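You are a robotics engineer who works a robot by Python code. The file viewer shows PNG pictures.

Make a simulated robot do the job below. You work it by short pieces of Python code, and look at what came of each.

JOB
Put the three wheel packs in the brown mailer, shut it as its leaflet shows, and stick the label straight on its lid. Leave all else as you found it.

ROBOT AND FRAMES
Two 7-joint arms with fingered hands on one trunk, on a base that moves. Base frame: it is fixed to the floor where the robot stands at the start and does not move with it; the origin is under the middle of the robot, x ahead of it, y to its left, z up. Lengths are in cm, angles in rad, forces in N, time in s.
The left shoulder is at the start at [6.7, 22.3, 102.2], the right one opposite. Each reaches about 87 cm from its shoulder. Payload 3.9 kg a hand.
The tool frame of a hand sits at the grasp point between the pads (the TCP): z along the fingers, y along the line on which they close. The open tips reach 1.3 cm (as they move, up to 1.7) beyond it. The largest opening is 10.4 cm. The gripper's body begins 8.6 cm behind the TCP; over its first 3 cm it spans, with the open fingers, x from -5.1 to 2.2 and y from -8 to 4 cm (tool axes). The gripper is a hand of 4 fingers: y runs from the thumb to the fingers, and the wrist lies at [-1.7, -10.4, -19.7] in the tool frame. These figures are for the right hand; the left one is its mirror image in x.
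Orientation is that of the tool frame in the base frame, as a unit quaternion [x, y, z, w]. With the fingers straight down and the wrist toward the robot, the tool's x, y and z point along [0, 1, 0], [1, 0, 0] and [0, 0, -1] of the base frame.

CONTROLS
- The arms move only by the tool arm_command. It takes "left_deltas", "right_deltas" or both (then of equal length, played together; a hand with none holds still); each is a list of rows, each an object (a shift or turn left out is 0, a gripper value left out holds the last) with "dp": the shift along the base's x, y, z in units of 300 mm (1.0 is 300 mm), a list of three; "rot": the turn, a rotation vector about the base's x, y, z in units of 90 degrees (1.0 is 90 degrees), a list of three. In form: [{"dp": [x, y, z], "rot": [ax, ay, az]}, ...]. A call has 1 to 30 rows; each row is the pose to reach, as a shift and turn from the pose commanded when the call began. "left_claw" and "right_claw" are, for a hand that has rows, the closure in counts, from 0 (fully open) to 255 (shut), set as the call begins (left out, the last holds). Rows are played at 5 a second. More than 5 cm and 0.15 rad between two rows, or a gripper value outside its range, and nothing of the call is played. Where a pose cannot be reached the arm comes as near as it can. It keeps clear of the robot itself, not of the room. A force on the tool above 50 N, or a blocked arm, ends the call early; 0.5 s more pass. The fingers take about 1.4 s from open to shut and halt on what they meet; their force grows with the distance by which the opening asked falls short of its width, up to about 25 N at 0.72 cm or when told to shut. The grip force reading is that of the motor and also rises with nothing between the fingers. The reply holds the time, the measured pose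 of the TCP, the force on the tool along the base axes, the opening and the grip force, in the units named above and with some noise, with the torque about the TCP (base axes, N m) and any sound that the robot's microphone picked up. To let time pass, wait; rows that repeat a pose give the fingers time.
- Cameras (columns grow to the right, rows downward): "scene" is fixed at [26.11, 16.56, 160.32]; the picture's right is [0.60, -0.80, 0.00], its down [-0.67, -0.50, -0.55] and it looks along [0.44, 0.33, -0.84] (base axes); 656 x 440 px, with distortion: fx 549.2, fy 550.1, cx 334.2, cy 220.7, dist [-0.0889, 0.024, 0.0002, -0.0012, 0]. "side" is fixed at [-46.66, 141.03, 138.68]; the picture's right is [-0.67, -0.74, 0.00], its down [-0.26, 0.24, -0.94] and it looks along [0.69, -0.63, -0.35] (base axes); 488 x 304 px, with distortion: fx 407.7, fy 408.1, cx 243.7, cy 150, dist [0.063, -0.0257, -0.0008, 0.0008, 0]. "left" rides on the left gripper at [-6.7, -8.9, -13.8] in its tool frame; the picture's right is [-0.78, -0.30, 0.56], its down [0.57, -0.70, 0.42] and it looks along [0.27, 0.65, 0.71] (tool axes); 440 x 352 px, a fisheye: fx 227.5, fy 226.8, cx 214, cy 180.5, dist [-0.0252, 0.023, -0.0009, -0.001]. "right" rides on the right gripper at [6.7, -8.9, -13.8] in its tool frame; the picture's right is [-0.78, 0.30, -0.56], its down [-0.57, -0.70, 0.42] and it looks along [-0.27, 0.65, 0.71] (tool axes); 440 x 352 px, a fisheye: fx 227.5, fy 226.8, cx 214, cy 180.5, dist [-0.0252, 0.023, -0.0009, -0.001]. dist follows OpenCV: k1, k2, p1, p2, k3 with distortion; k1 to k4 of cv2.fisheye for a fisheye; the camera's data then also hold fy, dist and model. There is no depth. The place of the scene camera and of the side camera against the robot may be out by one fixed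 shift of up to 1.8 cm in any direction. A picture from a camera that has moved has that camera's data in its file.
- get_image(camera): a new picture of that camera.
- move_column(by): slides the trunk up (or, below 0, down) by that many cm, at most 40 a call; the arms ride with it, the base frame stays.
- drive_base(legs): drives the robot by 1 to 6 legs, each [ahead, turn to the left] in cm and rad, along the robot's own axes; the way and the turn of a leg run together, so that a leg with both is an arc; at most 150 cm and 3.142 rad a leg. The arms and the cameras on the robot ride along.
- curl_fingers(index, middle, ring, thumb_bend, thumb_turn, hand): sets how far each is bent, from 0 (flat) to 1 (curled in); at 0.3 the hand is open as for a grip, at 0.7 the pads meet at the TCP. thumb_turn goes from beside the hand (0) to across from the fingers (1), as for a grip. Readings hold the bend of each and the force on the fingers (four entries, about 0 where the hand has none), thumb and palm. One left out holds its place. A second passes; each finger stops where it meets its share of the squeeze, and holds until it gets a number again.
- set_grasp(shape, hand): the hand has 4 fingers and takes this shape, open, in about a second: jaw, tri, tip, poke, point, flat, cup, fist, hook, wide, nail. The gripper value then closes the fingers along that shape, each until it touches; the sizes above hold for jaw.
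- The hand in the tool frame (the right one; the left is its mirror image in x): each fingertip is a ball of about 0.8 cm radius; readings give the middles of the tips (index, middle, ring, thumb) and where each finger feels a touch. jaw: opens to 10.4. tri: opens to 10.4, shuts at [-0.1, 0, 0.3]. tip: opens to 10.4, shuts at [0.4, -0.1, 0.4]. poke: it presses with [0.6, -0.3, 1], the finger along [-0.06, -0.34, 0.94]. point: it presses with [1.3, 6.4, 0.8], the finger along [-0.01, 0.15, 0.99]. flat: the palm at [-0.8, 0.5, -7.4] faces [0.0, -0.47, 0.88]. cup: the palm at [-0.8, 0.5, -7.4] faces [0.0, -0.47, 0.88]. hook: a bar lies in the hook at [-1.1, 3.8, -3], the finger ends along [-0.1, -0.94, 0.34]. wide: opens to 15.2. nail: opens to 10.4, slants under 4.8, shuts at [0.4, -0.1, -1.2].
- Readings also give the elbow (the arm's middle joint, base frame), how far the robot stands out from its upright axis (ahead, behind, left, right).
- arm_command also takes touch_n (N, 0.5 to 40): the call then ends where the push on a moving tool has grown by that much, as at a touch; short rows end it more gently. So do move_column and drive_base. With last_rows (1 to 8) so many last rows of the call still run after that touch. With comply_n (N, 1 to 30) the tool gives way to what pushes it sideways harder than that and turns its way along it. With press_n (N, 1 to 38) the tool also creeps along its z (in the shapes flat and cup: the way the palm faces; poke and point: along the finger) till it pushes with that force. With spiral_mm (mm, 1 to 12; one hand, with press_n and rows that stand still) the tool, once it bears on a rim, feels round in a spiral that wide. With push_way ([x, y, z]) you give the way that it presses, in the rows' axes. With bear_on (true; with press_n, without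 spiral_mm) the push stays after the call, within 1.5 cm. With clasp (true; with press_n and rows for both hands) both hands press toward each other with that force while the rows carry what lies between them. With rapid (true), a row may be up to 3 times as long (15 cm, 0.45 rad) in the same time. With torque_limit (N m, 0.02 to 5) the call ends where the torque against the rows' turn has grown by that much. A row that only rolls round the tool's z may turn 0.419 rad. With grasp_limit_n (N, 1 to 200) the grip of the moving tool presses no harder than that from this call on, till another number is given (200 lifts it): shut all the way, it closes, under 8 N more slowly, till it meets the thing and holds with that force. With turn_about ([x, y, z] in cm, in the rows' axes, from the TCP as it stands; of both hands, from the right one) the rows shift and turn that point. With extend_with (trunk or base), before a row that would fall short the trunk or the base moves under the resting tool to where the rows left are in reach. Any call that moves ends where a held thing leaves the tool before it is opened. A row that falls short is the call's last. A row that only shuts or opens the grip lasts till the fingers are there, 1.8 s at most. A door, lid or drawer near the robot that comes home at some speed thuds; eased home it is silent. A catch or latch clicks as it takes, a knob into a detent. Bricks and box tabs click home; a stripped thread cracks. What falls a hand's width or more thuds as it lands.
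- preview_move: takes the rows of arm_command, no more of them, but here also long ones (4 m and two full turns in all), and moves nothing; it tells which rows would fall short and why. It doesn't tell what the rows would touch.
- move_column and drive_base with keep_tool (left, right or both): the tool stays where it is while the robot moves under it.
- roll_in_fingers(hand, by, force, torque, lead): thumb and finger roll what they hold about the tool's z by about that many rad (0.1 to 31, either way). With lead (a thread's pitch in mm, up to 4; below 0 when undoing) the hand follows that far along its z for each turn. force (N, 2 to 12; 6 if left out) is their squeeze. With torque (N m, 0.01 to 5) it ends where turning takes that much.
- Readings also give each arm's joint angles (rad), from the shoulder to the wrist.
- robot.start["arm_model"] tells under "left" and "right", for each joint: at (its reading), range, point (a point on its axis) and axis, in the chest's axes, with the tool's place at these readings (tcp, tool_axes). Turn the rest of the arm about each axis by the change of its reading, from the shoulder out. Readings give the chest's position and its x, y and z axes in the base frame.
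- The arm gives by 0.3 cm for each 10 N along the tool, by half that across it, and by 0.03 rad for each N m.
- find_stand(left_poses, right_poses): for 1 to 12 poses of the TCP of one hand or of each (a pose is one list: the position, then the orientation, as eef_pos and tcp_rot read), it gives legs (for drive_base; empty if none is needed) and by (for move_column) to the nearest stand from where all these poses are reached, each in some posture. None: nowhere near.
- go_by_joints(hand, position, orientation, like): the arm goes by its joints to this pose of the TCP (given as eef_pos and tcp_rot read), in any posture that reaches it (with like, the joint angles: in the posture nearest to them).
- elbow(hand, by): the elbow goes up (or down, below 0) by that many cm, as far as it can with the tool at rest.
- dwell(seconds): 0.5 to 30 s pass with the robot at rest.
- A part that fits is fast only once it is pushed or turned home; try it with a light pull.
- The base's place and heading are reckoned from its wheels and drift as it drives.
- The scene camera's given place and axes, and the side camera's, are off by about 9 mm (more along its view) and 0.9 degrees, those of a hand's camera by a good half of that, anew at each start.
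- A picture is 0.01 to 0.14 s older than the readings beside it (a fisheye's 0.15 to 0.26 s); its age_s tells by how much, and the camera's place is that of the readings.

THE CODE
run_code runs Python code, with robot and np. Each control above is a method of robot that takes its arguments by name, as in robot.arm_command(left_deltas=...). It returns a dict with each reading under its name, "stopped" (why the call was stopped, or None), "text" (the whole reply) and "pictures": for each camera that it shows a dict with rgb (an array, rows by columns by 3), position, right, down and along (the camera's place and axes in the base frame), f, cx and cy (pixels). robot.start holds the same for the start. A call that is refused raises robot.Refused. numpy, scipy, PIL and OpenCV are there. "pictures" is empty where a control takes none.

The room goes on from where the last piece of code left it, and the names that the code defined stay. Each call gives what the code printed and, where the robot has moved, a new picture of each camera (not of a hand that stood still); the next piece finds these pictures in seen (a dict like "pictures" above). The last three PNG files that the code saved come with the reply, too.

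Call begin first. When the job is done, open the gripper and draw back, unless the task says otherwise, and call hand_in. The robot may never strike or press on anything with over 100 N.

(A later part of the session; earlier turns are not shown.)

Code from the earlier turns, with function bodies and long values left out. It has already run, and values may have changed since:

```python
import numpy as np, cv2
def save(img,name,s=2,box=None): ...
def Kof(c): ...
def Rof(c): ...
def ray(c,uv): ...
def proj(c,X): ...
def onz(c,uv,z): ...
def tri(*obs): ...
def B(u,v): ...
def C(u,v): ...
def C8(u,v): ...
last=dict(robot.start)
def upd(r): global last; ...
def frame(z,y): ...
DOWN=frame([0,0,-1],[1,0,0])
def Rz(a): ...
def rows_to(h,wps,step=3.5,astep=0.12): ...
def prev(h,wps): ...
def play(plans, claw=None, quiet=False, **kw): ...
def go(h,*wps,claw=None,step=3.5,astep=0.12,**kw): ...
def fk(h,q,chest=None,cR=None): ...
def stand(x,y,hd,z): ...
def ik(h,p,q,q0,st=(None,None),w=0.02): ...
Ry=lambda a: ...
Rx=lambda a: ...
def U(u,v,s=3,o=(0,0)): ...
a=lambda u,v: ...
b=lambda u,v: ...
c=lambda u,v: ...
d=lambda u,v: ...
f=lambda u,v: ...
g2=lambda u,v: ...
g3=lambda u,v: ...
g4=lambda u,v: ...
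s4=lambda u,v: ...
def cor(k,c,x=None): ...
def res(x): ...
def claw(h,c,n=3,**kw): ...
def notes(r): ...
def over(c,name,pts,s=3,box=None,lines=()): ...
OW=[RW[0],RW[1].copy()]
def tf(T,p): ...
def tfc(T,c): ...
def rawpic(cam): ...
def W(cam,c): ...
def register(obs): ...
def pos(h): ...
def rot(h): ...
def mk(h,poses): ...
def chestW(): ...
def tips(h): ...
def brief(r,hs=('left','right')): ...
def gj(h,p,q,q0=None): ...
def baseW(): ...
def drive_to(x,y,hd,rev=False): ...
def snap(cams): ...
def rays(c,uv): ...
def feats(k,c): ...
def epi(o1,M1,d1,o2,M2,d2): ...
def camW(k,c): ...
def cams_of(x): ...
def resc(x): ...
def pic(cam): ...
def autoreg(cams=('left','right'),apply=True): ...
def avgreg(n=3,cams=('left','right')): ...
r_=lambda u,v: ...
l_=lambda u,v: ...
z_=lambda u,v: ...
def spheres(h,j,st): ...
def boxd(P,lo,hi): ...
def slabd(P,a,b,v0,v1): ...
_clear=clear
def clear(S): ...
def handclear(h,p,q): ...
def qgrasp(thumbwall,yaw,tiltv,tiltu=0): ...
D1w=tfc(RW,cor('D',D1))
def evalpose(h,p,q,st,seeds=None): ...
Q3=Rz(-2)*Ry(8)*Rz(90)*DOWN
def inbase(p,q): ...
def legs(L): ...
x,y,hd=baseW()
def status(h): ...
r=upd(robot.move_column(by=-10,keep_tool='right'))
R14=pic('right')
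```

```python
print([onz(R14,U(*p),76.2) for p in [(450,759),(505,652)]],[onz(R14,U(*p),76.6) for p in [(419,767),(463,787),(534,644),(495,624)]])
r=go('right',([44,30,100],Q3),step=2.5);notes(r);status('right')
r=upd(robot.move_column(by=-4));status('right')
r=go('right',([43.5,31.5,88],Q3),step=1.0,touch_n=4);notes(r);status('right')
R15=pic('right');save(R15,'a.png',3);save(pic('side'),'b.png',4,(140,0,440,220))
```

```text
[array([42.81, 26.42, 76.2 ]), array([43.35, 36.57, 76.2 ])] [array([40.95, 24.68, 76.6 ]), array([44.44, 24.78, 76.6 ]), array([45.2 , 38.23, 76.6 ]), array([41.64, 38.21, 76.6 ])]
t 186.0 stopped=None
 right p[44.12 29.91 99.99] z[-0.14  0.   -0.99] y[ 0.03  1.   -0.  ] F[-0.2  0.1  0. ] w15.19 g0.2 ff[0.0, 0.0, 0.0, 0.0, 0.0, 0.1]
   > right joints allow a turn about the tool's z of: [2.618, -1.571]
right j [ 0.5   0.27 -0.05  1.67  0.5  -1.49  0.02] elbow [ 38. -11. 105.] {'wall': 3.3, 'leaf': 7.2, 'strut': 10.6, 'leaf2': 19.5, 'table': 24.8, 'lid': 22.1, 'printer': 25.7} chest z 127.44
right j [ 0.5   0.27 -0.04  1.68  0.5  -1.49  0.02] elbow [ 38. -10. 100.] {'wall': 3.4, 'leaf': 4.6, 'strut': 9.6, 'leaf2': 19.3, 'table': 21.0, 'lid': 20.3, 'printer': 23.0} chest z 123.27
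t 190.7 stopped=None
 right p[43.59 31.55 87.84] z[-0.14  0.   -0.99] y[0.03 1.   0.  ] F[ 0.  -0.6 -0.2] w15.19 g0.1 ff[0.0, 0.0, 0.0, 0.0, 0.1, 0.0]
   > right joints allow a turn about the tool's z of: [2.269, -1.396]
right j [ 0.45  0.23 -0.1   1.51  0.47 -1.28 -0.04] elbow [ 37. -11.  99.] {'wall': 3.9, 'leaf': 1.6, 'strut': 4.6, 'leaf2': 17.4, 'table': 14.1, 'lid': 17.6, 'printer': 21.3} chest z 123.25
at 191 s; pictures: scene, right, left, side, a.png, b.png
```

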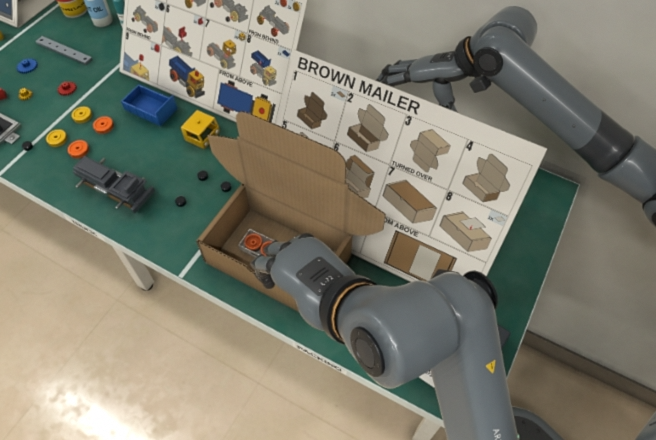

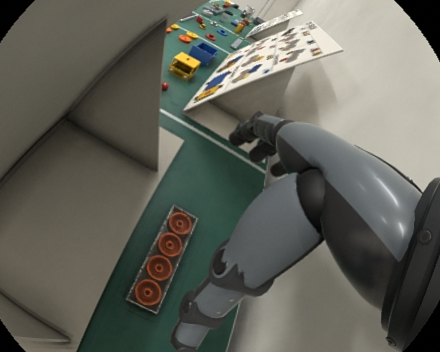

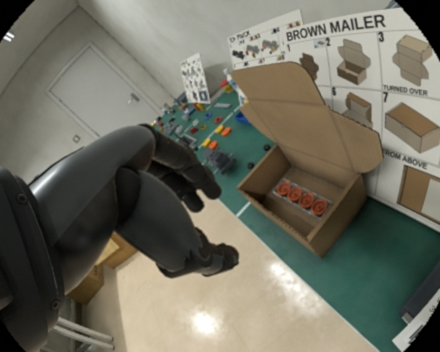

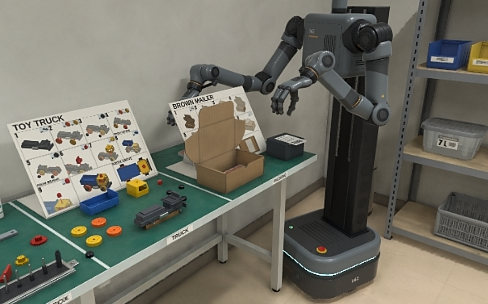

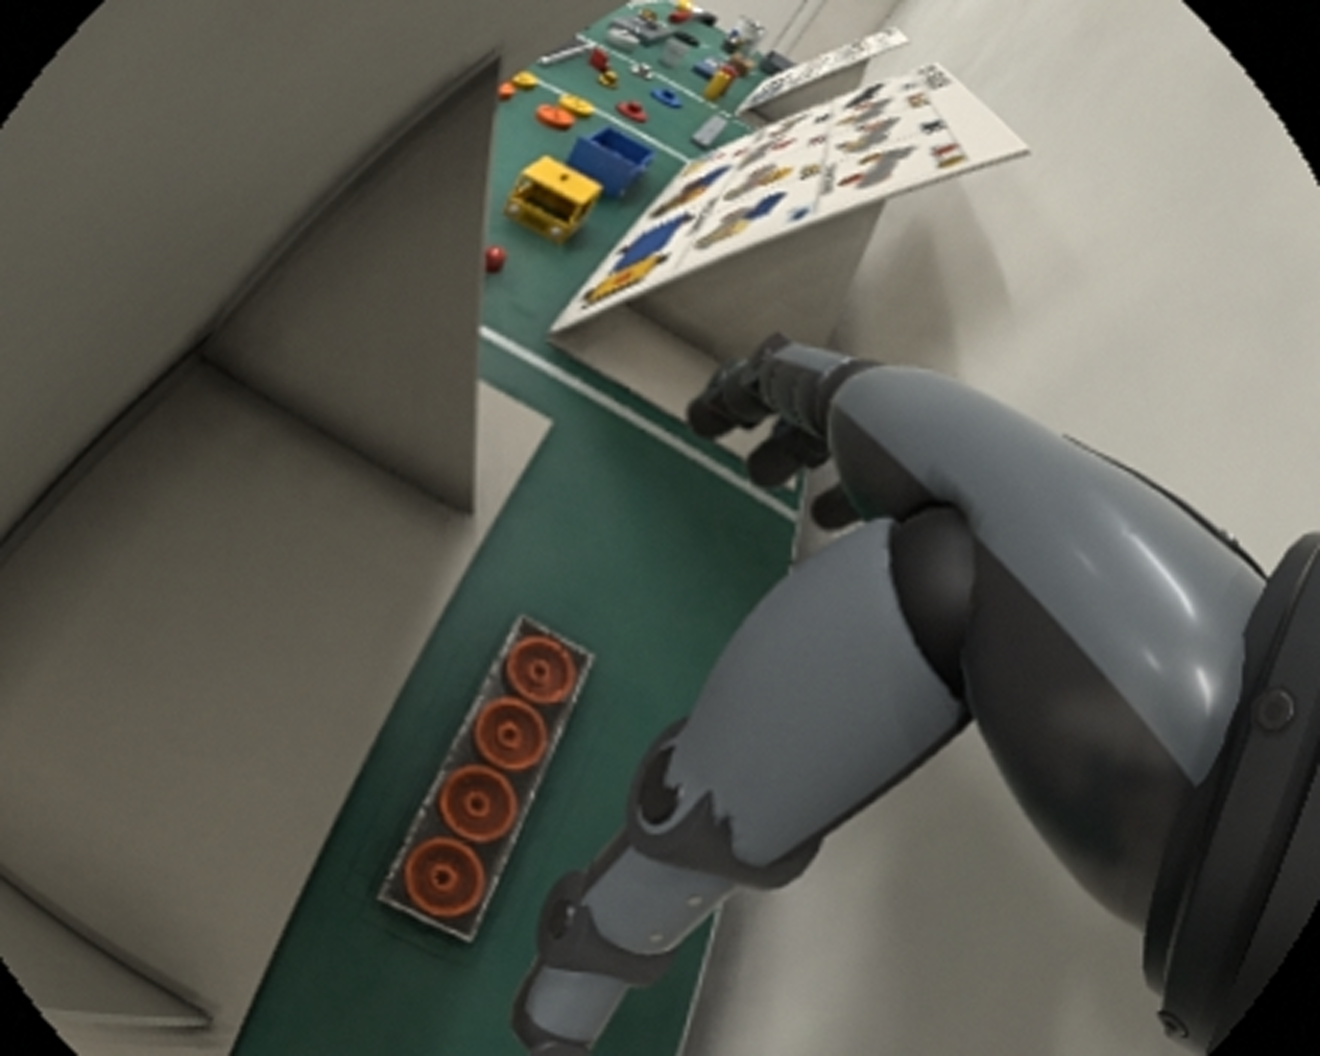

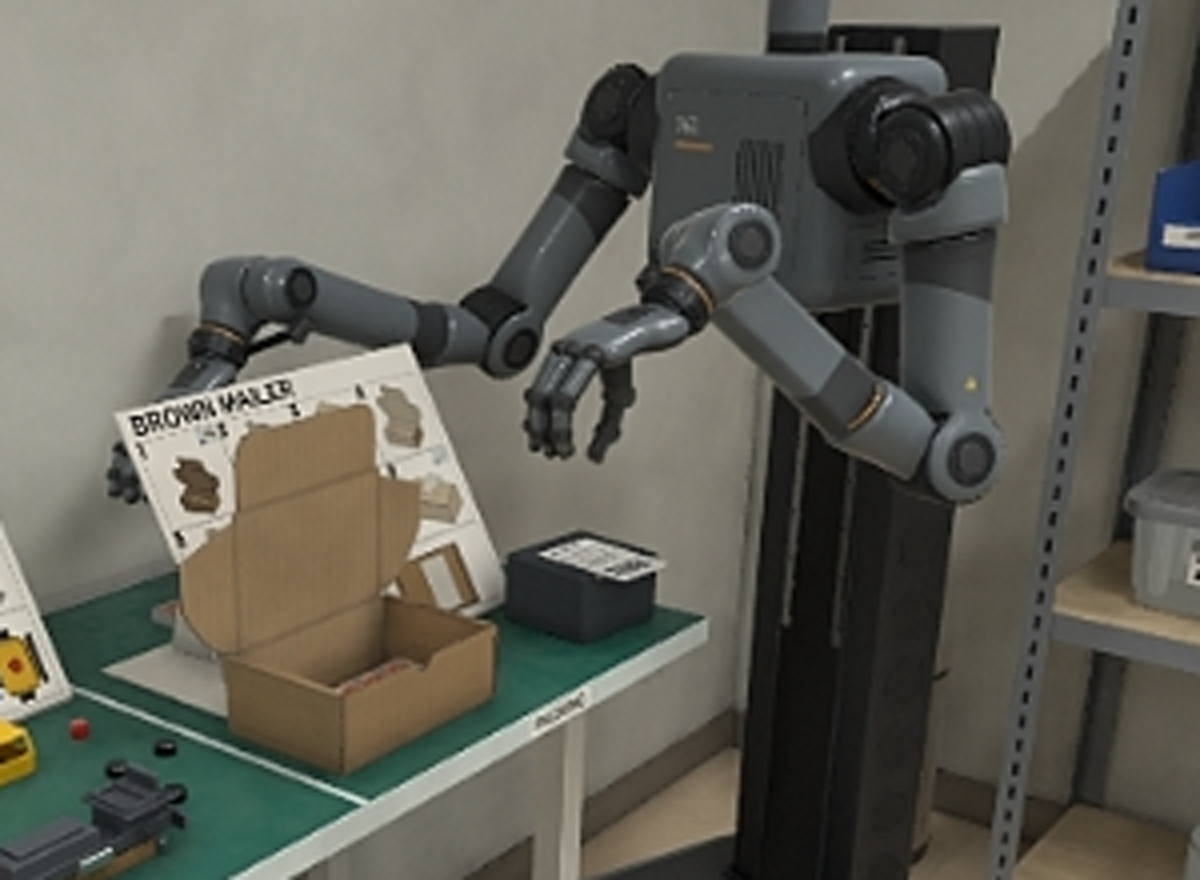

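```python
pc=np.array([onz(R15,U(*p),76.6) for p in [(379,898),(471,940),(594,656),(523,616)]]);print(pc,pc.mean(0))
print([tri((R14,U(*p)),(R15,U(*q))) for p,q in [((450,759),(443,877)),((505,652),(539,671))]])
def detail(h,j):
    S=spheres(h,np.array(j),chestW());c=clear(S);print('leaf',c['leaf'].round(1));print('wall',c['wall'].round(1))
detail('right',last['right_joint angles'])
r=upd(robot.elbow(hand='right',by=3));notes(r);status('right')
j,e,_=ik('right',np.array([43,31.5,75.6]),Q3,np.array(last['right_joint angles']),chestW());print(j,e);detail('right',j)
prev('right',[([43,31.5,75.5],Q3)])
```

```text
[[40.92 24.86 76.6 ]
 [44.54 24.79 76.6 ]
 [45.1  38.1  76.6 ]
 [41.54 38.22 76.6 ]] [43.02 31.49 76.6 ]
[(array([42.96, 26.83, 74.88]), [0.04, 0.04]), (array([43.64, 37.92, 73.38]), [0.06, 0.06])]
leaf [11.7  9.8 13.6 11.8 15.7 13.9 12.9 10.7  9.5  9.1  8.8  9.2  2.2  5.7  2.6  1.6  2.6  3.9  5.2 26.5 21.2 16.8 13.7  9. ]
wall [12.4 11.8 10.3  9.7  8.2  7.5 12.  10.7  7.   6.4  5.5  3.9 16.2 13.4 12.9 12.4 11.8 11.3 10.8 20.7 18.4 16.  13.7 13.1]
right j [ 0.48  0.52 -0.38  1.56  0.69 -1.14  0.19] elbow [ 43. -14. 102.] {'wall': 4.1, 'leaf': 2.0, 'strut': 4.4, 'leaf2': 17.6, 'table': 14.1, 'lid': 17.4, 'printer': 26.8} chest z 123.03
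[ 0.45  0.42 -0.46  1.25  0.66 -0.85  0.08] 0.0011889306347369175
leaf [17.4 15.5 19.4 17.5 21.4 19.5 18.5 16.4 14.9 14.1 12.   9.2  6.1  9.6  6.5  4.6  4.4  4.4  4.4 27.1 22.4 18.6 16.2 12.1]
wall [13.  12.4 11.  10.3  8.8  8.1 12.6 11.3  7.6  7.   6.1  4.5 16.8 10.6 10.8 11.  11.1 11.3 11.5 19.4 16.3 13.1  9.9  9.8]
every row is in reach
right fingertips at the last pose, as now bent (base frame): [[87.6, 53.7, 77.3], [90.1, 54.2, 76.7], [92.7, 54.4, 76.7], [91.0, 37.4, 76.9]]
at 192 s; pictures: scene, side
```

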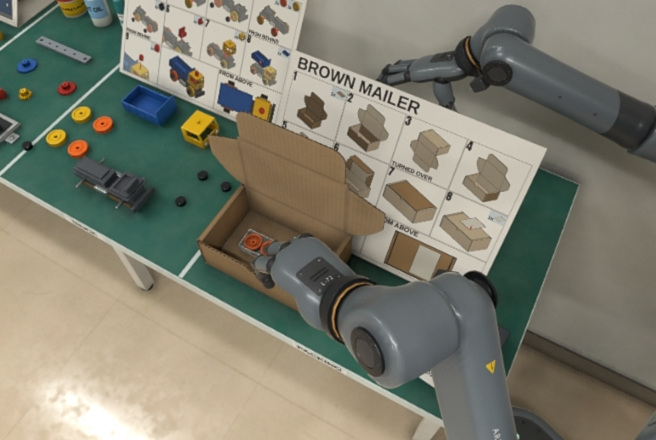

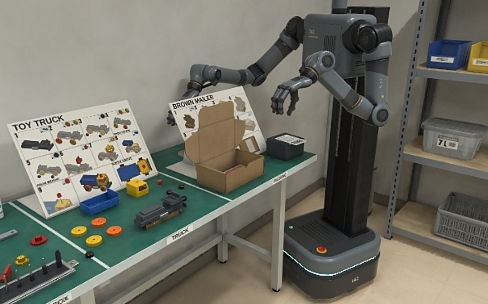

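```python
r=go('right',([43.3,31.55,82],Rz(-0.4)*Q3),step=1.0,touch_n=3);notes(r);status('right')
Q3b=Rz(-2.4)*Ry(4)*Rz(90)*DOWN
r=go('right',([43.05,31.6,77.5],Q3b),step=0.5,astep=0.02,touch_n=3);notes(r);status('right')
R16=pic('right');print(tips('right'))
over(R16,'a.png',{**{i:p for i,p in enumerate(pc)},**{'t%d'%i:p for i,p in enumerate(tips('right'))}})
```

```text
t 194.7 stopped=None
 right p[43.1  31.4  81.89] z[-0.14  0.01 -0.99] y[0.04 1.   0.  ] F[ 0.5  0.9 -0.1] w15.19 g0.1 ff[0.0, 0.0, 0.0, 0.1, 0.0, 0.0]
   > right joints allow a turn about the tool's z of: [2.094, -1.222]
right j [ 0.44  0.47 -0.41  1.44  0.65 -1.    0.16] elbow [ 42. -14. 101.] {'wall': 4.6, 'leaf': 2.2, 'strut': 2.2, 'leaf2': 17.6, 'table': 8.2, 'lid': 17.0, 'printer': 22.6} chest z 123.04
t 196.9 stopped=None
 right p[43.13 31.66 77.54] z[-0.08  0.   -1.  ] y[0.05 1.   0.  ] F[ 0.5 -0.4 -0.3] w15.19 g0.0 ff[0.0, 0.0, 0.0, 0.1, 0.1, 0.0]
   > right joints allow a turn about the tool's z of: [1.92, -1.047]
right j [ 0.45  0.43 -0.47  1.32  0.56 -0.9   0.16] elbow [ 41. -14. 100.] {'wall': 5.9, 'leaf': 2.4, 'strut': 0.5, 'leaf2': 17.3, 'table': 3.9, 'lid': 15.9, 'printer': 19.5} chest z 123.04
[[42.18 39.91 79.13]
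 [44.83 40.05 78.69]
 [47.37 39.61 78.81]
 [42.79 23.25 78.94]]
at 197 s; pictures: scene, right, side, a.png
```

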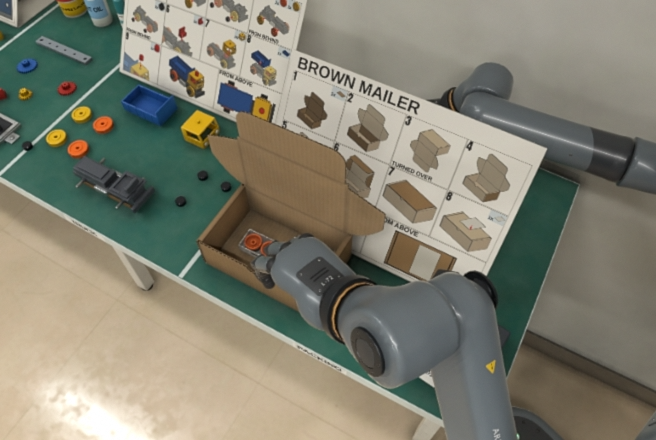

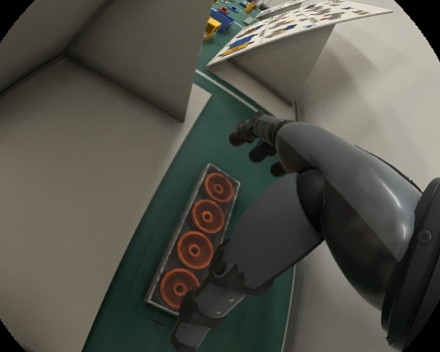

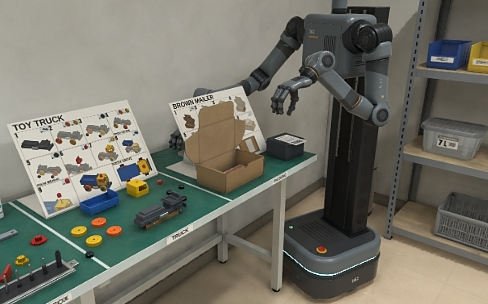

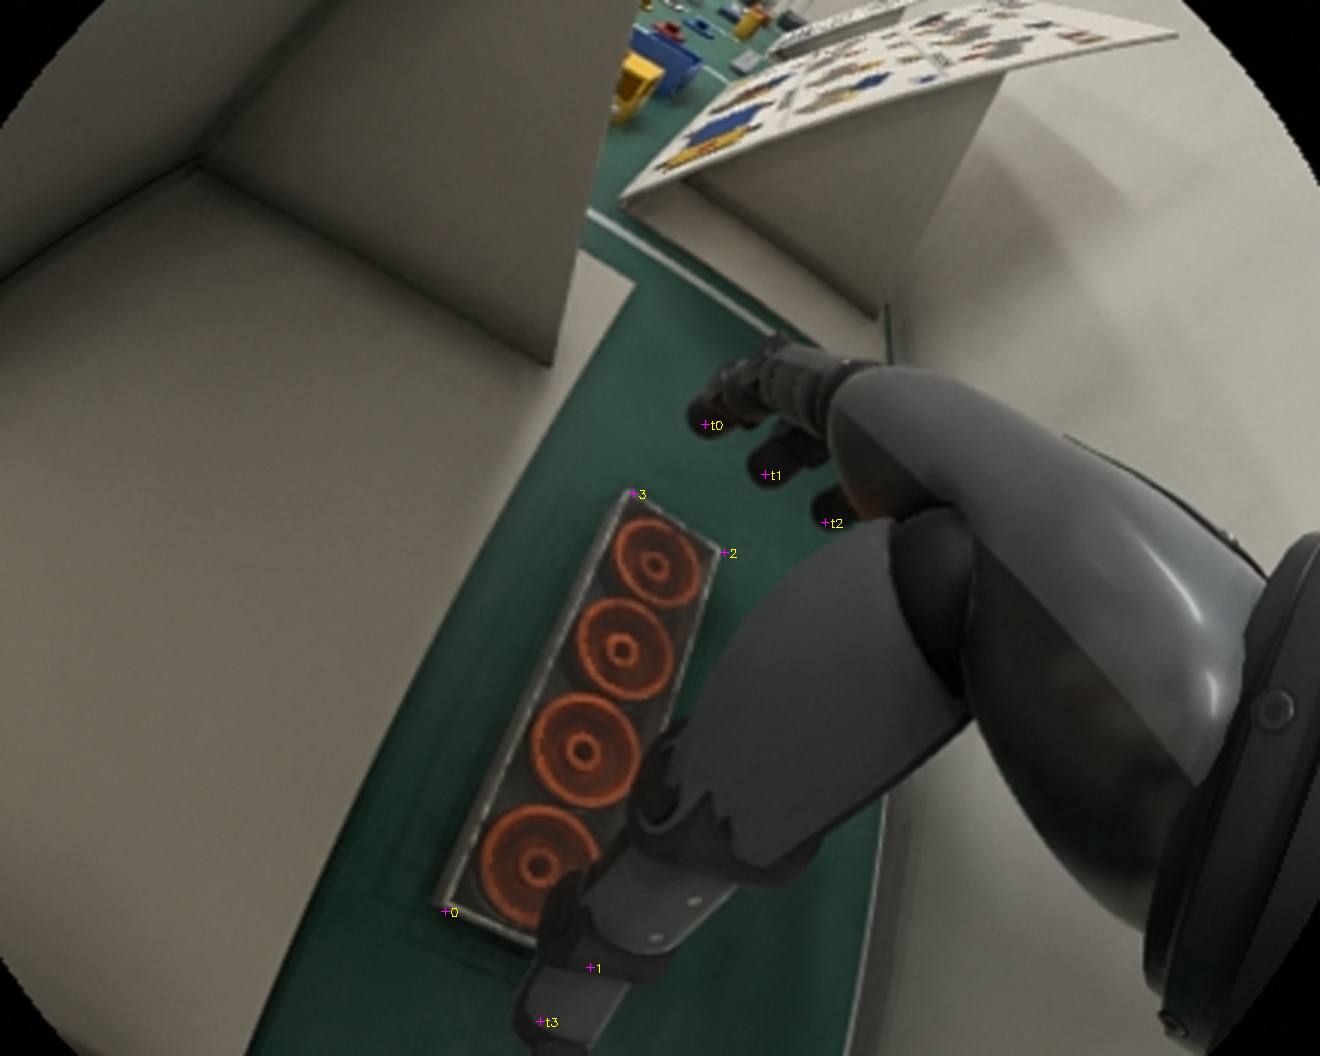

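```python
r=go('right',([43.05,31.6,75.5],Q3b),step=0.2,touch_n=2);notes(r);print(tips('right'))
r=claw('right',255,n=6,grasp_limit_n=7);brief(r,['right']);notes(r);print(tips('right'),r['right_bend'])
R17=pic('right');save(R17,'a.png',3)
```

```text
t 199.4 stopped=None
 right p[43.15 31.56 75.65] z[-0.07 -0.   -1.  ] y[ 0.04  1.   -0.  ] F[ 0.3  1.  -0.7] w15.19 g0.2 ff[0.0, 0.1, 0.0, 0.0, 0.0, 0.1]
   > right joints allow a turn about the tool's z of: [1.745, -0.873]
[[42.09 39.82 77.18]
 [44.74 39.98 76.78]
 [47.29 39.56 76.94]
 [42.87 23.16 77.08]]
t 201.6 stopped=None
 right p[43.02 31.58 75.78] z[-0.07 -0.01 -1.  ] y[ 0.04  1.   -0.01] F[-0.6  0.3  1.3] w13.63 g4.9 ff[2.9, 0.6, 0.1, 0.0, 3.9, 0.0]
   > right joints allow a turn about the tool's z of: [1.745, -0.873]
[[41.95 39.04 76.53]
 [44.5  39.09 76.14]
 [46.93 38.34 76.02]
 [42.76 23.96 76.66]] [0.22, 0.22, 0.24, 0.0, 0.97]
at 202 s; pictures: scene, right, side, a.png
```

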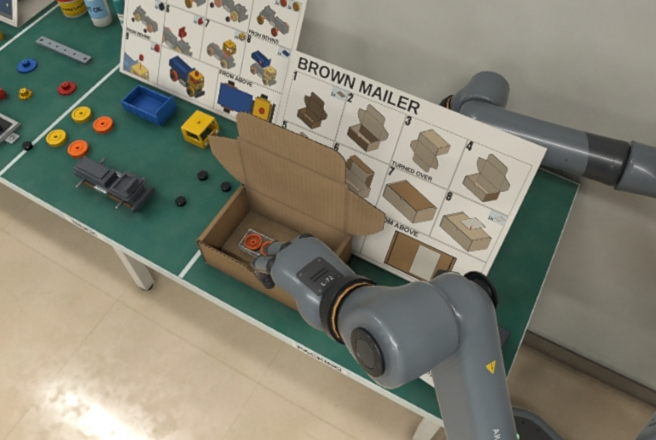

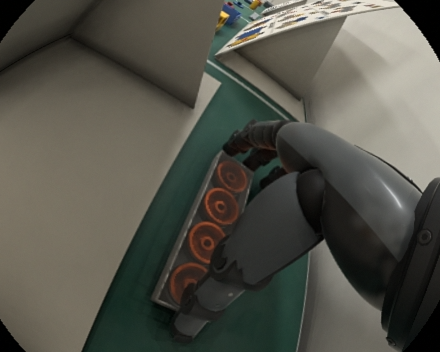

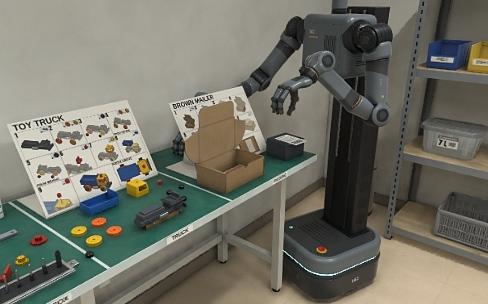

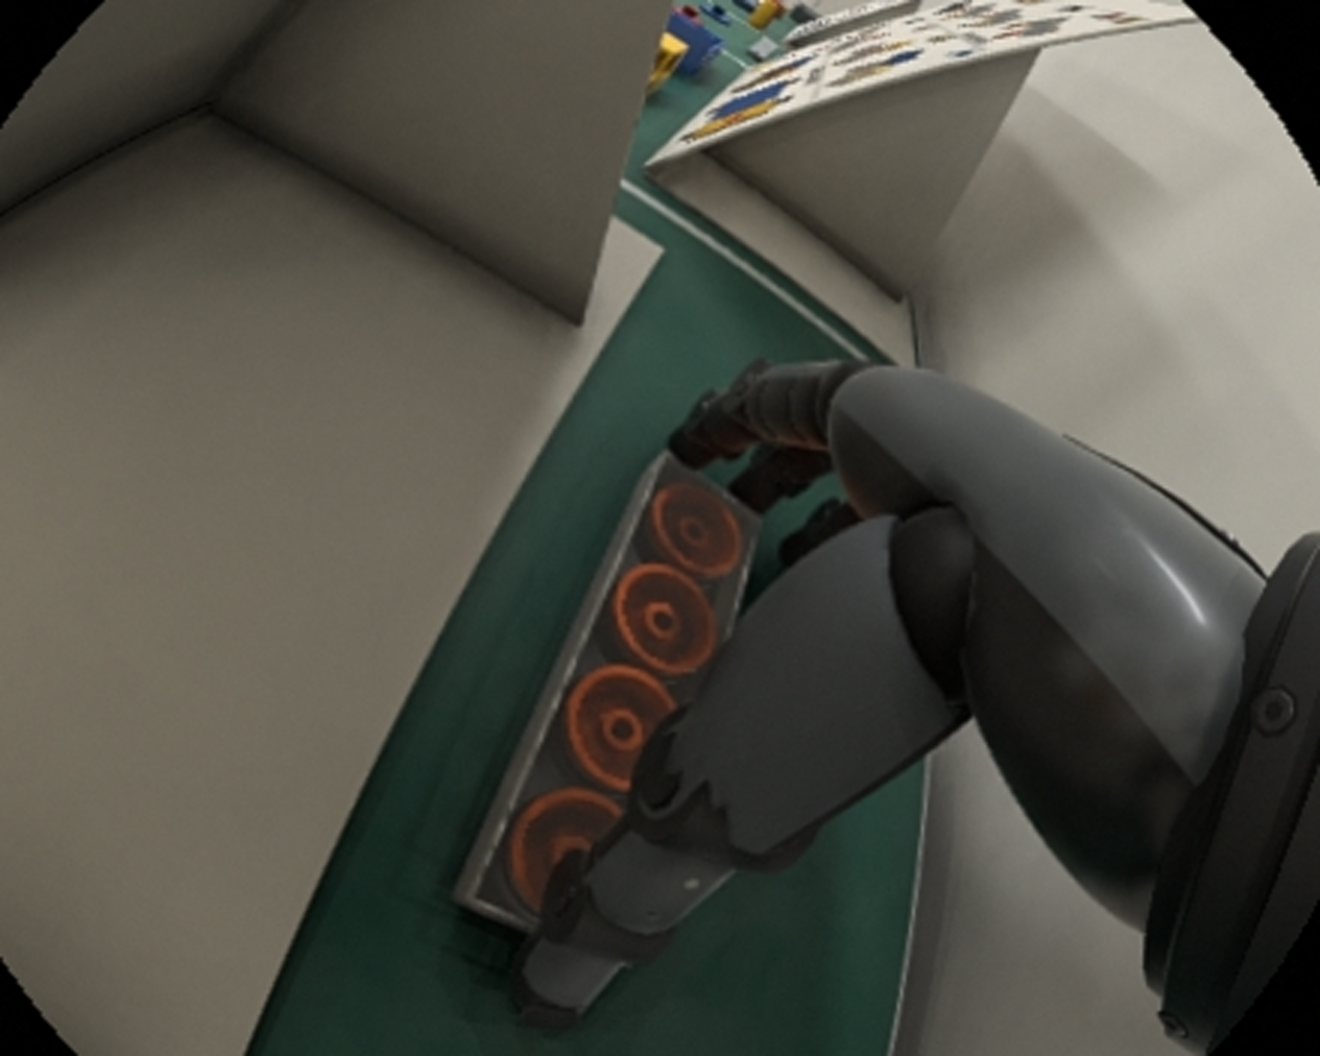

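```python
r=claw('right',0,n=4)
r=upd(robot.elbow(hand='right',by=2));status('right')
Q3c=Rz(-2.4)*Rx(1.5)*Ry(1.5)*Rz(90)*DOWN
print(Q3c.apply([0,-7.6,0]))
r=go('right',([43.0,31.55,75.6],Q3c),([43.0,31.55,75.25],Q3c),step=0.1,astep=0.01,touch_n=2);notes(r);print(tips('right'));status('right')
r=claw('right',255,n=6,grasp_limit_n=8);brief(r,['right']);notes(r);print(tips('right'),r['right_bend'])
R17=pic('right');save(R17,'a.png',3)
```

```text
right j [ 0.49  0.52 -0.65  1.28  0.62 -0.79  0.27] elbow [ 43. -13. 102.] {'wall': 6.0, 'leaf': 3.6, 'strut': 0.0, 'leaf2': 17.5, 'table': 1.9, 'lid': 15.8, 'printer': 18.4} chest z 123.04
[-0.32 -7.59 -0.2 ]
t 206.1 stopped=None
 right p[43.03 31.4  75.24] z[-0.02  0.03 -1.  ] y[0.04 1.   0.03] F[ 0.3 -0.5  0.3] w15.16 g0.1 ff[0.0, 0.0, 0.1, 0.0, 0.1, 0.1]
   > right joints allow a turn about the tool's z of: [1.745, -1.047]
[[41.89 39.6  76.95]
 [44.48 39.69 76.81]
 [47.15 39.46 77.07]
 [42.78 23.01 76.35]]
right j [ 0.46  0.52 -0.65  1.3   0.53 -0.76  0.3 ] elbow [ 43. -14. 101.] {'wall': 6.9, 'leaf': 3.4, 'strut': -0.7, 'leaf2': 17.7, 'table': 1.5, 'lid': 15.3, 'printer': 17.4} chest z 123.04
t 208.2 stopped=None
 right p[43.1  31.49 75.38] z[-0.02  0.03 -1.  ] y[0.04 1.   0.03] F[-0.8  0.3  2.3] w14.09 g4.7 ff[1.9, 1.4, 0.1, 0.0, 3.5, 0.0]
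   > right joints allow a turn about the tool's z of: [1.745, -1.047]
[[42.03 39.14 76.55]
 [44.49 39.23 76.36]
 [47.01 38.53 76.26]
 [42.79 23.58 76.19]] [0.19, 0.2, 0.21, 0.0, 0.96]
at 208 s; pictures: scene, right, side, a.png
```

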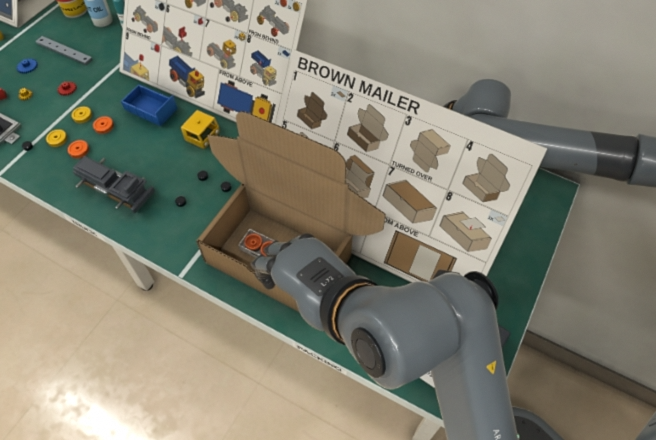

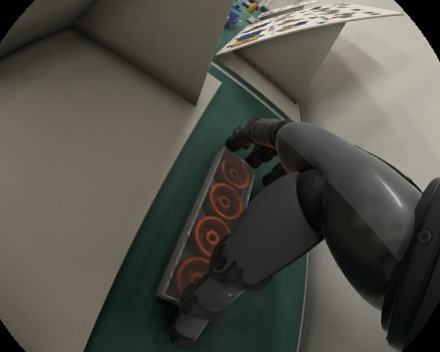

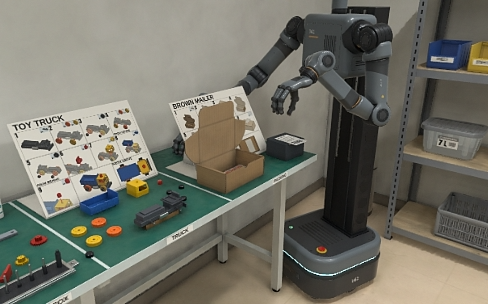

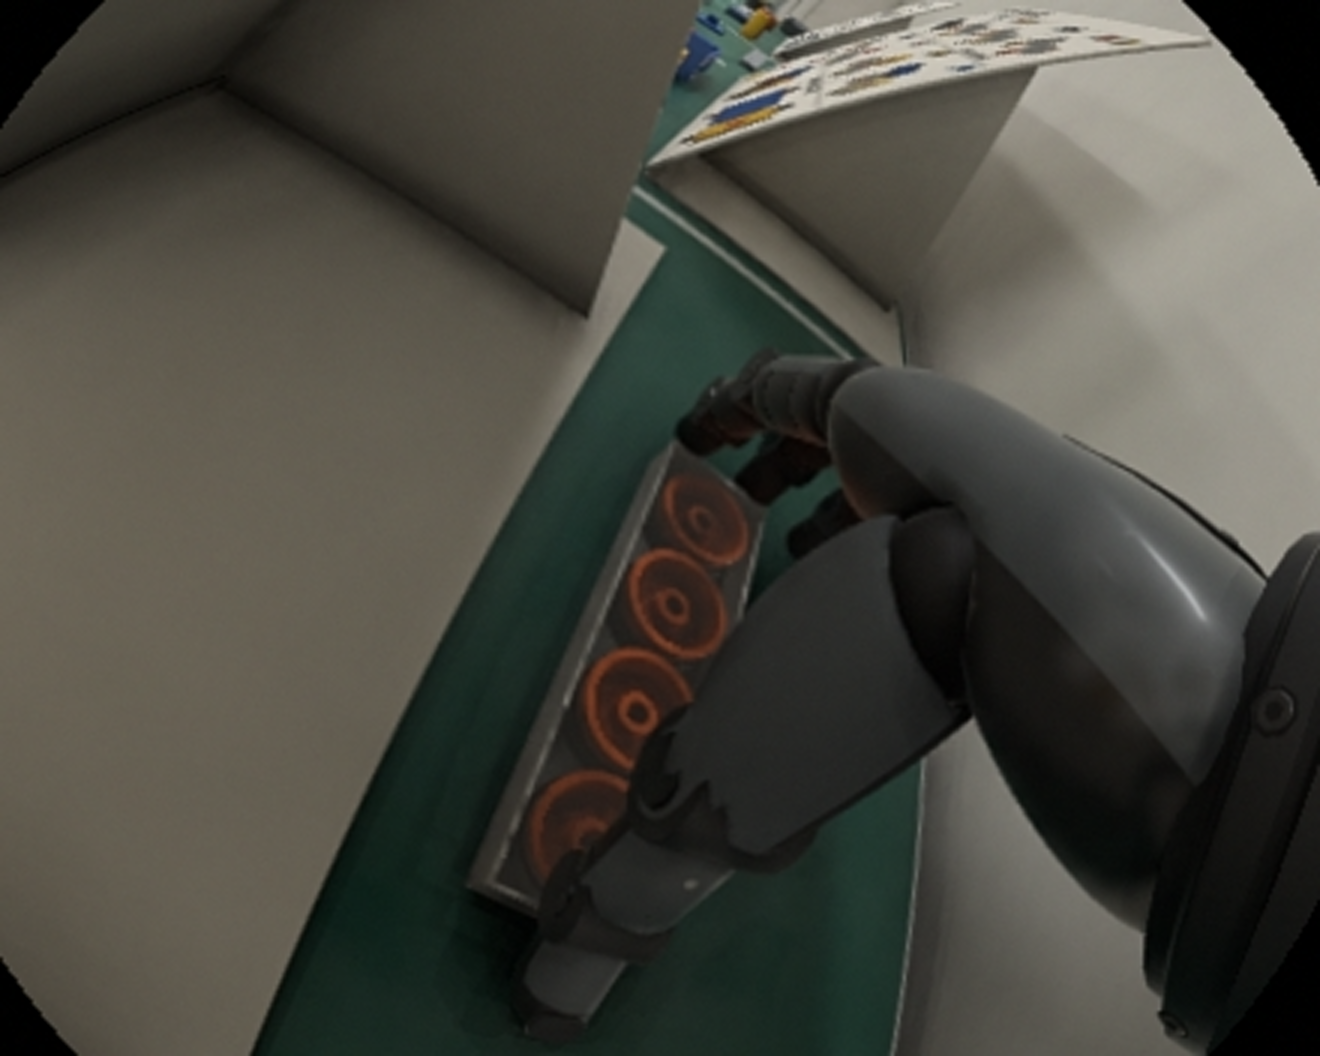

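```python
def clear(S):
    c=_clear(S);c['wall']=57-S[:,0]-S[:,3];P=S[:,:3]
    c['strut']=np.minimum(slabd(P,(37.3,75.5),(31,97),16,16.6),slabd(P,(37.3,75.5),(31,97),43,43.6))-S[:,3];return c
def simpath(h,wps):
    j=np.array(last[h+'_joint angles']);st=chestW()
    for p,q in rows_to(h,wps,5,0.2):
        j,e,_=ik(h,p,q,j,st);c=clear(spheres(h,j,st))
        print(p.round(1),'e%.1f'%e,j,fk(h,j,*st)[2][3].round(0),{k:round(float(v.min()),1) for k,v in c.items() if k in('wall','leaf','strut')})
Qb=Rz(2.4)*Q3c
simpath('right',[([45,30,75.5],Qb),([45,5.5,75.5],Qb),([45.5,5.5,75.5],Rz(-78)*Qb)])
```

```text
[45.  30.  75.5] e0.0 [ 0.45  0.58 -0.64  1.33  0.64 -0.75  0.21] [ 44. -15. 102.] {'wall': 4.4, 'leaf': 5.2, 'strut': 3.5}
[45.  25.1 75.5] e0.0 [ 0.29  0.66 -0.6   1.53  0.59 -0.76  0.25] [ 45. -20. 101.] {'wall': 4.4, 'leaf': 5.3, 'strut': 2.5}
[45.  20.2 75.5] e0.0 [ 0.14  0.74 -0.56  1.7   0.56 -0.76  0.27] [ 46. -25. 101.] {'wall': 4.4, 'leaf': 5.4, 'strut': 5.0}
[45.  15.3 75.5] e0.0 [-0.02  0.81 -0.51  1.84  0.53 -0.74  0.29] [ 46. -30. 102.] {'wall': 4.4, 'leaf': 7.0, 'strut': 6.8}
[45.  10.4 75.5] e0.0 [-0.18  0.88 -0.46  1.96  0.51 -0.69  0.29] [ 46. -34. 104.] {'wall': 4.4, 'leaf': 10.0, 'strut': 6.0}
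[45.   5.5 75.5] e0.0 [-0.35  0.94 -0.39  2.05  0.5  -0.63  0.29] [ 45. -39. 106.] {'wall': 4.4, 'leaf': 13.8, 'strut': 7.8}
[45.1  5.5 75.5] e0.0 [-0.4   0.77 -0.34  2.06  0.28 -0.73  0.45] [ 41. -39. 103.] {'wall': 6.4, 'leaf': 11.8, 'strut': 8.6}
[45.1  5.5 75.5] e0.0 [-0.42  0.61 -0.32  2.05  0.08 -0.83  0.6 ] [ 38. -39. 100.] {'wall': 5.6, 'leaf': 9.6, 'strut': 9.5}
[45.2  5.5 75.5] e0.0 [-0.43  0.47 -0.31  2.04 -0.11 -0.92  0.74] [ 34. -39.  98.] {'wall': 5.0, 'leaf': 7.4, 'strut': 10.4}
[45.3  5.5 75.5] e0.0 [-0.42  0.35 -0.3   2.01 -0.27 -1.01  0.89] [ 31. -37.  97.] {'wall': 4.6, 'leaf': 5.4, 'strut': 10.3}
[45.4  5.5 75.5] e0.0 [-0.4   0.25 -0.3   1.97 -0.42 -1.11  1.03] [ 29. -36.  96.] {'wall': 4.4, 'leaf': 3.8, 'strut': 8.0}
[45.4  5.5 75.5] e0.0 [-0.37  0.16 -0.3   1.93 -0.54 -1.21  1.17] [ 27. -34.  95.] {'wall': 4.4, 'leaf': 3.2, 'strut': 5.7}
[45.5  5.5 75.5] e0.0 [-0.32  0.07 -0.28  1.87 -0.64 -1.31  1.31] [ 25. -32.  95.] {'wall': 4.7, 'leaf': 2.5, 'strut': 3.5}
at 208 s; pictures: none, as the robot has not moved
```

```python
r=go('right',([43.3,31.4,75.7],Q3c),([44.8,29.5,75.7],Qb),step=0.4,touch_n=4);notes(r);status('right')
r=go('right',([44.8,20,75.7],Qb),step=0.6,touch_n=4);notes(r);status('right')
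save(pic('right'),'a.png',3)
```

```text
t 210.3 stopped=None
 right p[44.68 29.45 75.66] z[-0.03  0.03 -1.  ] y[0.   1.   0.03] F[0.7 1.9 1.9] w13.92 g5.2 ff[1.4, 1.5, 0.0, 0.1, 2.6, 0.0]
   > right joints allow a turn about the tool's z of: [2.094, -1.047]
right j [ 0.43  0.6  -0.66  1.38  0.62 -0.74  0.24] elbow [ 45. -16. 102.] {'wall': 4.7, 'leaf': 5.0, 'strut': 2.8, 'leaf2': 19.9, 'table': 1.7, 'lid': 18.0, 'printer': 19.0} chest z 123.07
t 214.7 stopped=None
 right p[44.87 20.04 75.69] z[-0.03  0.02 -1.  ] y[0.   1.   0.02] F[-0.1  1.   2.2] w13.84 g4.5 ff[1.5, 1.5, 0.0, 0.0, 3.9, 0.1]
   > right joints allow a turn about the tool's z of: [3.142, -3.142]
right j [ 0.14  0.76 -0.58  1.71  0.56 -0.76  0.3 ] elbow [ 46. -25. 102.] {'wall': 4.4, 'leaf': 5.3, 'strut': 5.0, 'leaf2': 29.2, 'table': 1.8, 'lid': 22.7, 'printer': 19.1} chest z 123.07
at 215 s; pictures: scene, right, side, a.png
```

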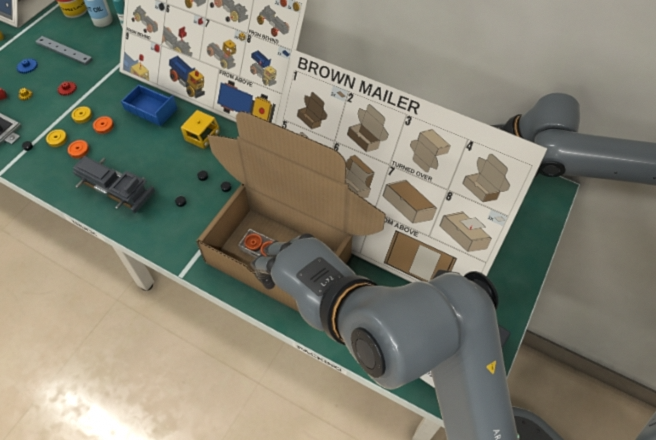

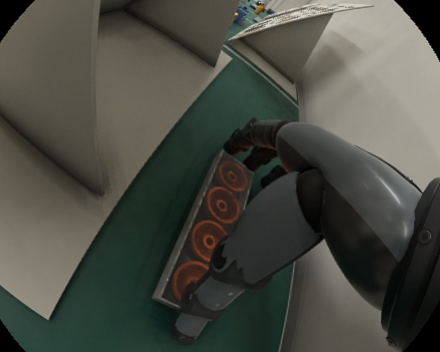

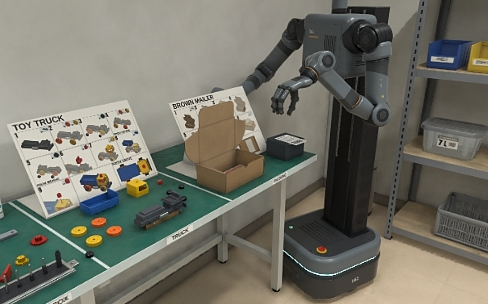

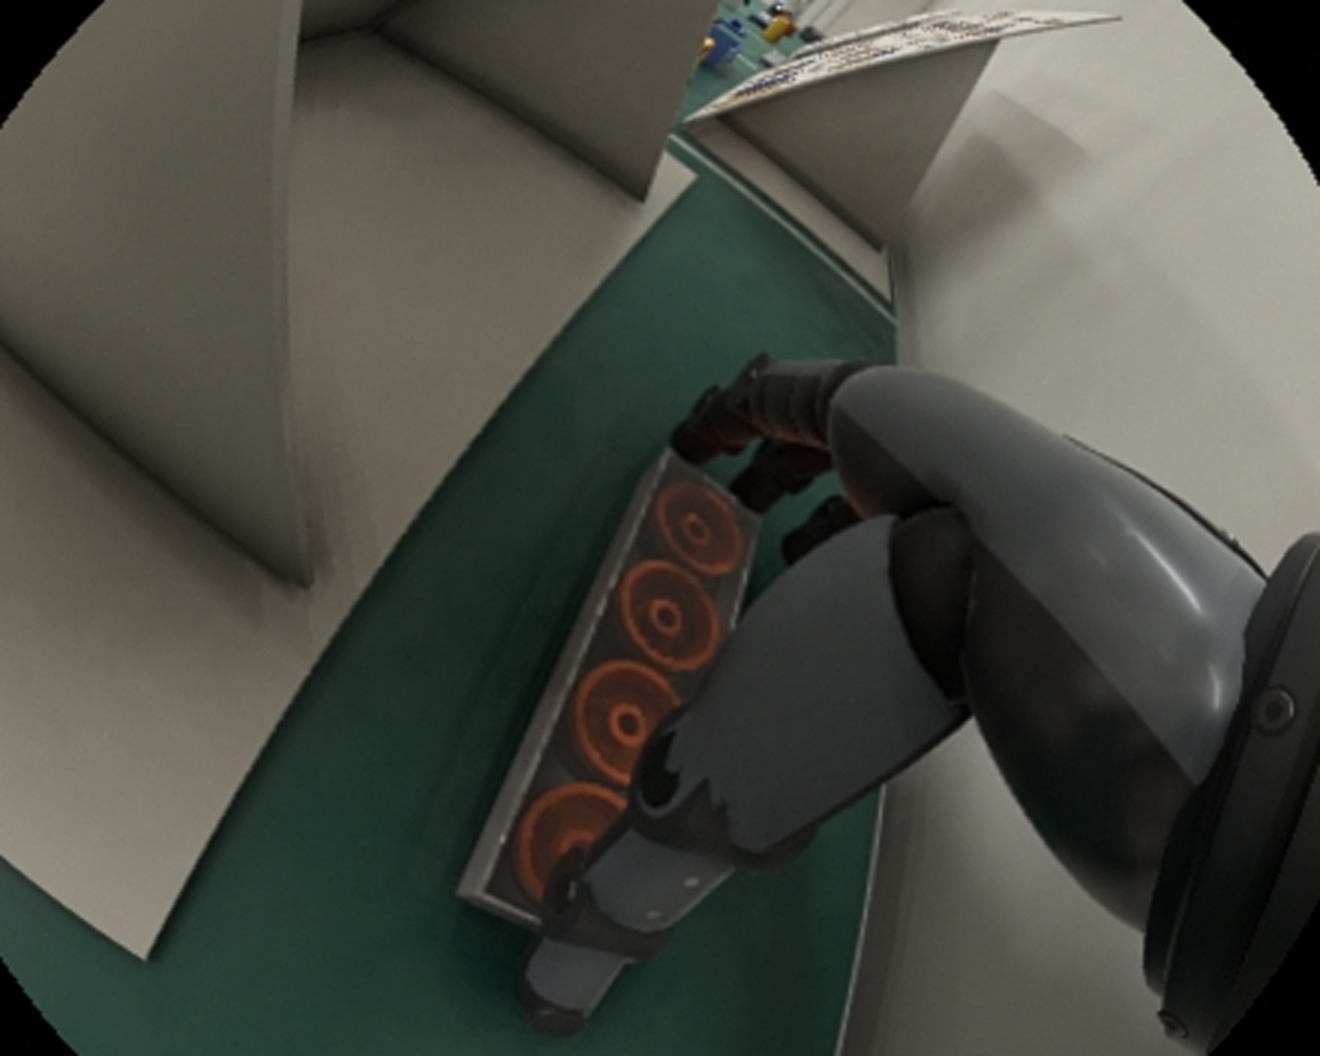

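```python
r=go('right',([45,9,75.65],Qb),step=0.7,touch_n=4);notes(r);status('right')
r=go('right',([45.3,6.5,75.65],Rz(-40)*Qb),step=0.7,astep=0.04,touch_n=4);notes(r);status('right')
save(pic('right'),'a.png',3)
```

```text
t 219.6 stopped=None
 right p[44.98  8.99 75.7 ] z[-0.02  0.02 -1.  ] y[-0.    1.    0.02] F[0.2 0.3 3.1] w13.75 g5.1 ff[1.3, 1.5, 0.0, 0.1, 3.2, 0.1]
   > right joints allow a turn about the tool's z of: [2.094, -3.665]
right j [-0.23  0.92 -0.46  2.    0.49 -0.67  0.33] elbow [ 46. -36. 105.] {'wall': 4.3, 'leaf': 11.0, 'strut': 6.1, 'leaf2': 40.3, 'table': 1.9, 'lid': 26.6, 'printer': 19.3} chest z 123.07
t 223.7 stopped=None
 right p[45.31  6.49 75.61] z[ 0.    0.04 -1.  ] y[0.64 0.77 0.03] F[0.3 0.6 3.3] w13.59 g5.3 ff[1.9, 2.0, 0.0, 0.0, 4.5, 0.2]
   > right joints allow a turn about the tool's z of: [1.222, -1.222]
right j [-0.4   0.42 -0.33  2.01 -0.21 -0.98  0.85] elbow [ 33. -37.  98.] {'wall': 4.8, 'leaf': 5.6, 'strut': 10.5, 'leaf2': 43.7, 'table': 1.8, 'lid': 25.2, 'printer': 14.9} chest z 123.07
at 224 s; pictures: scene, right, side, a.png
```

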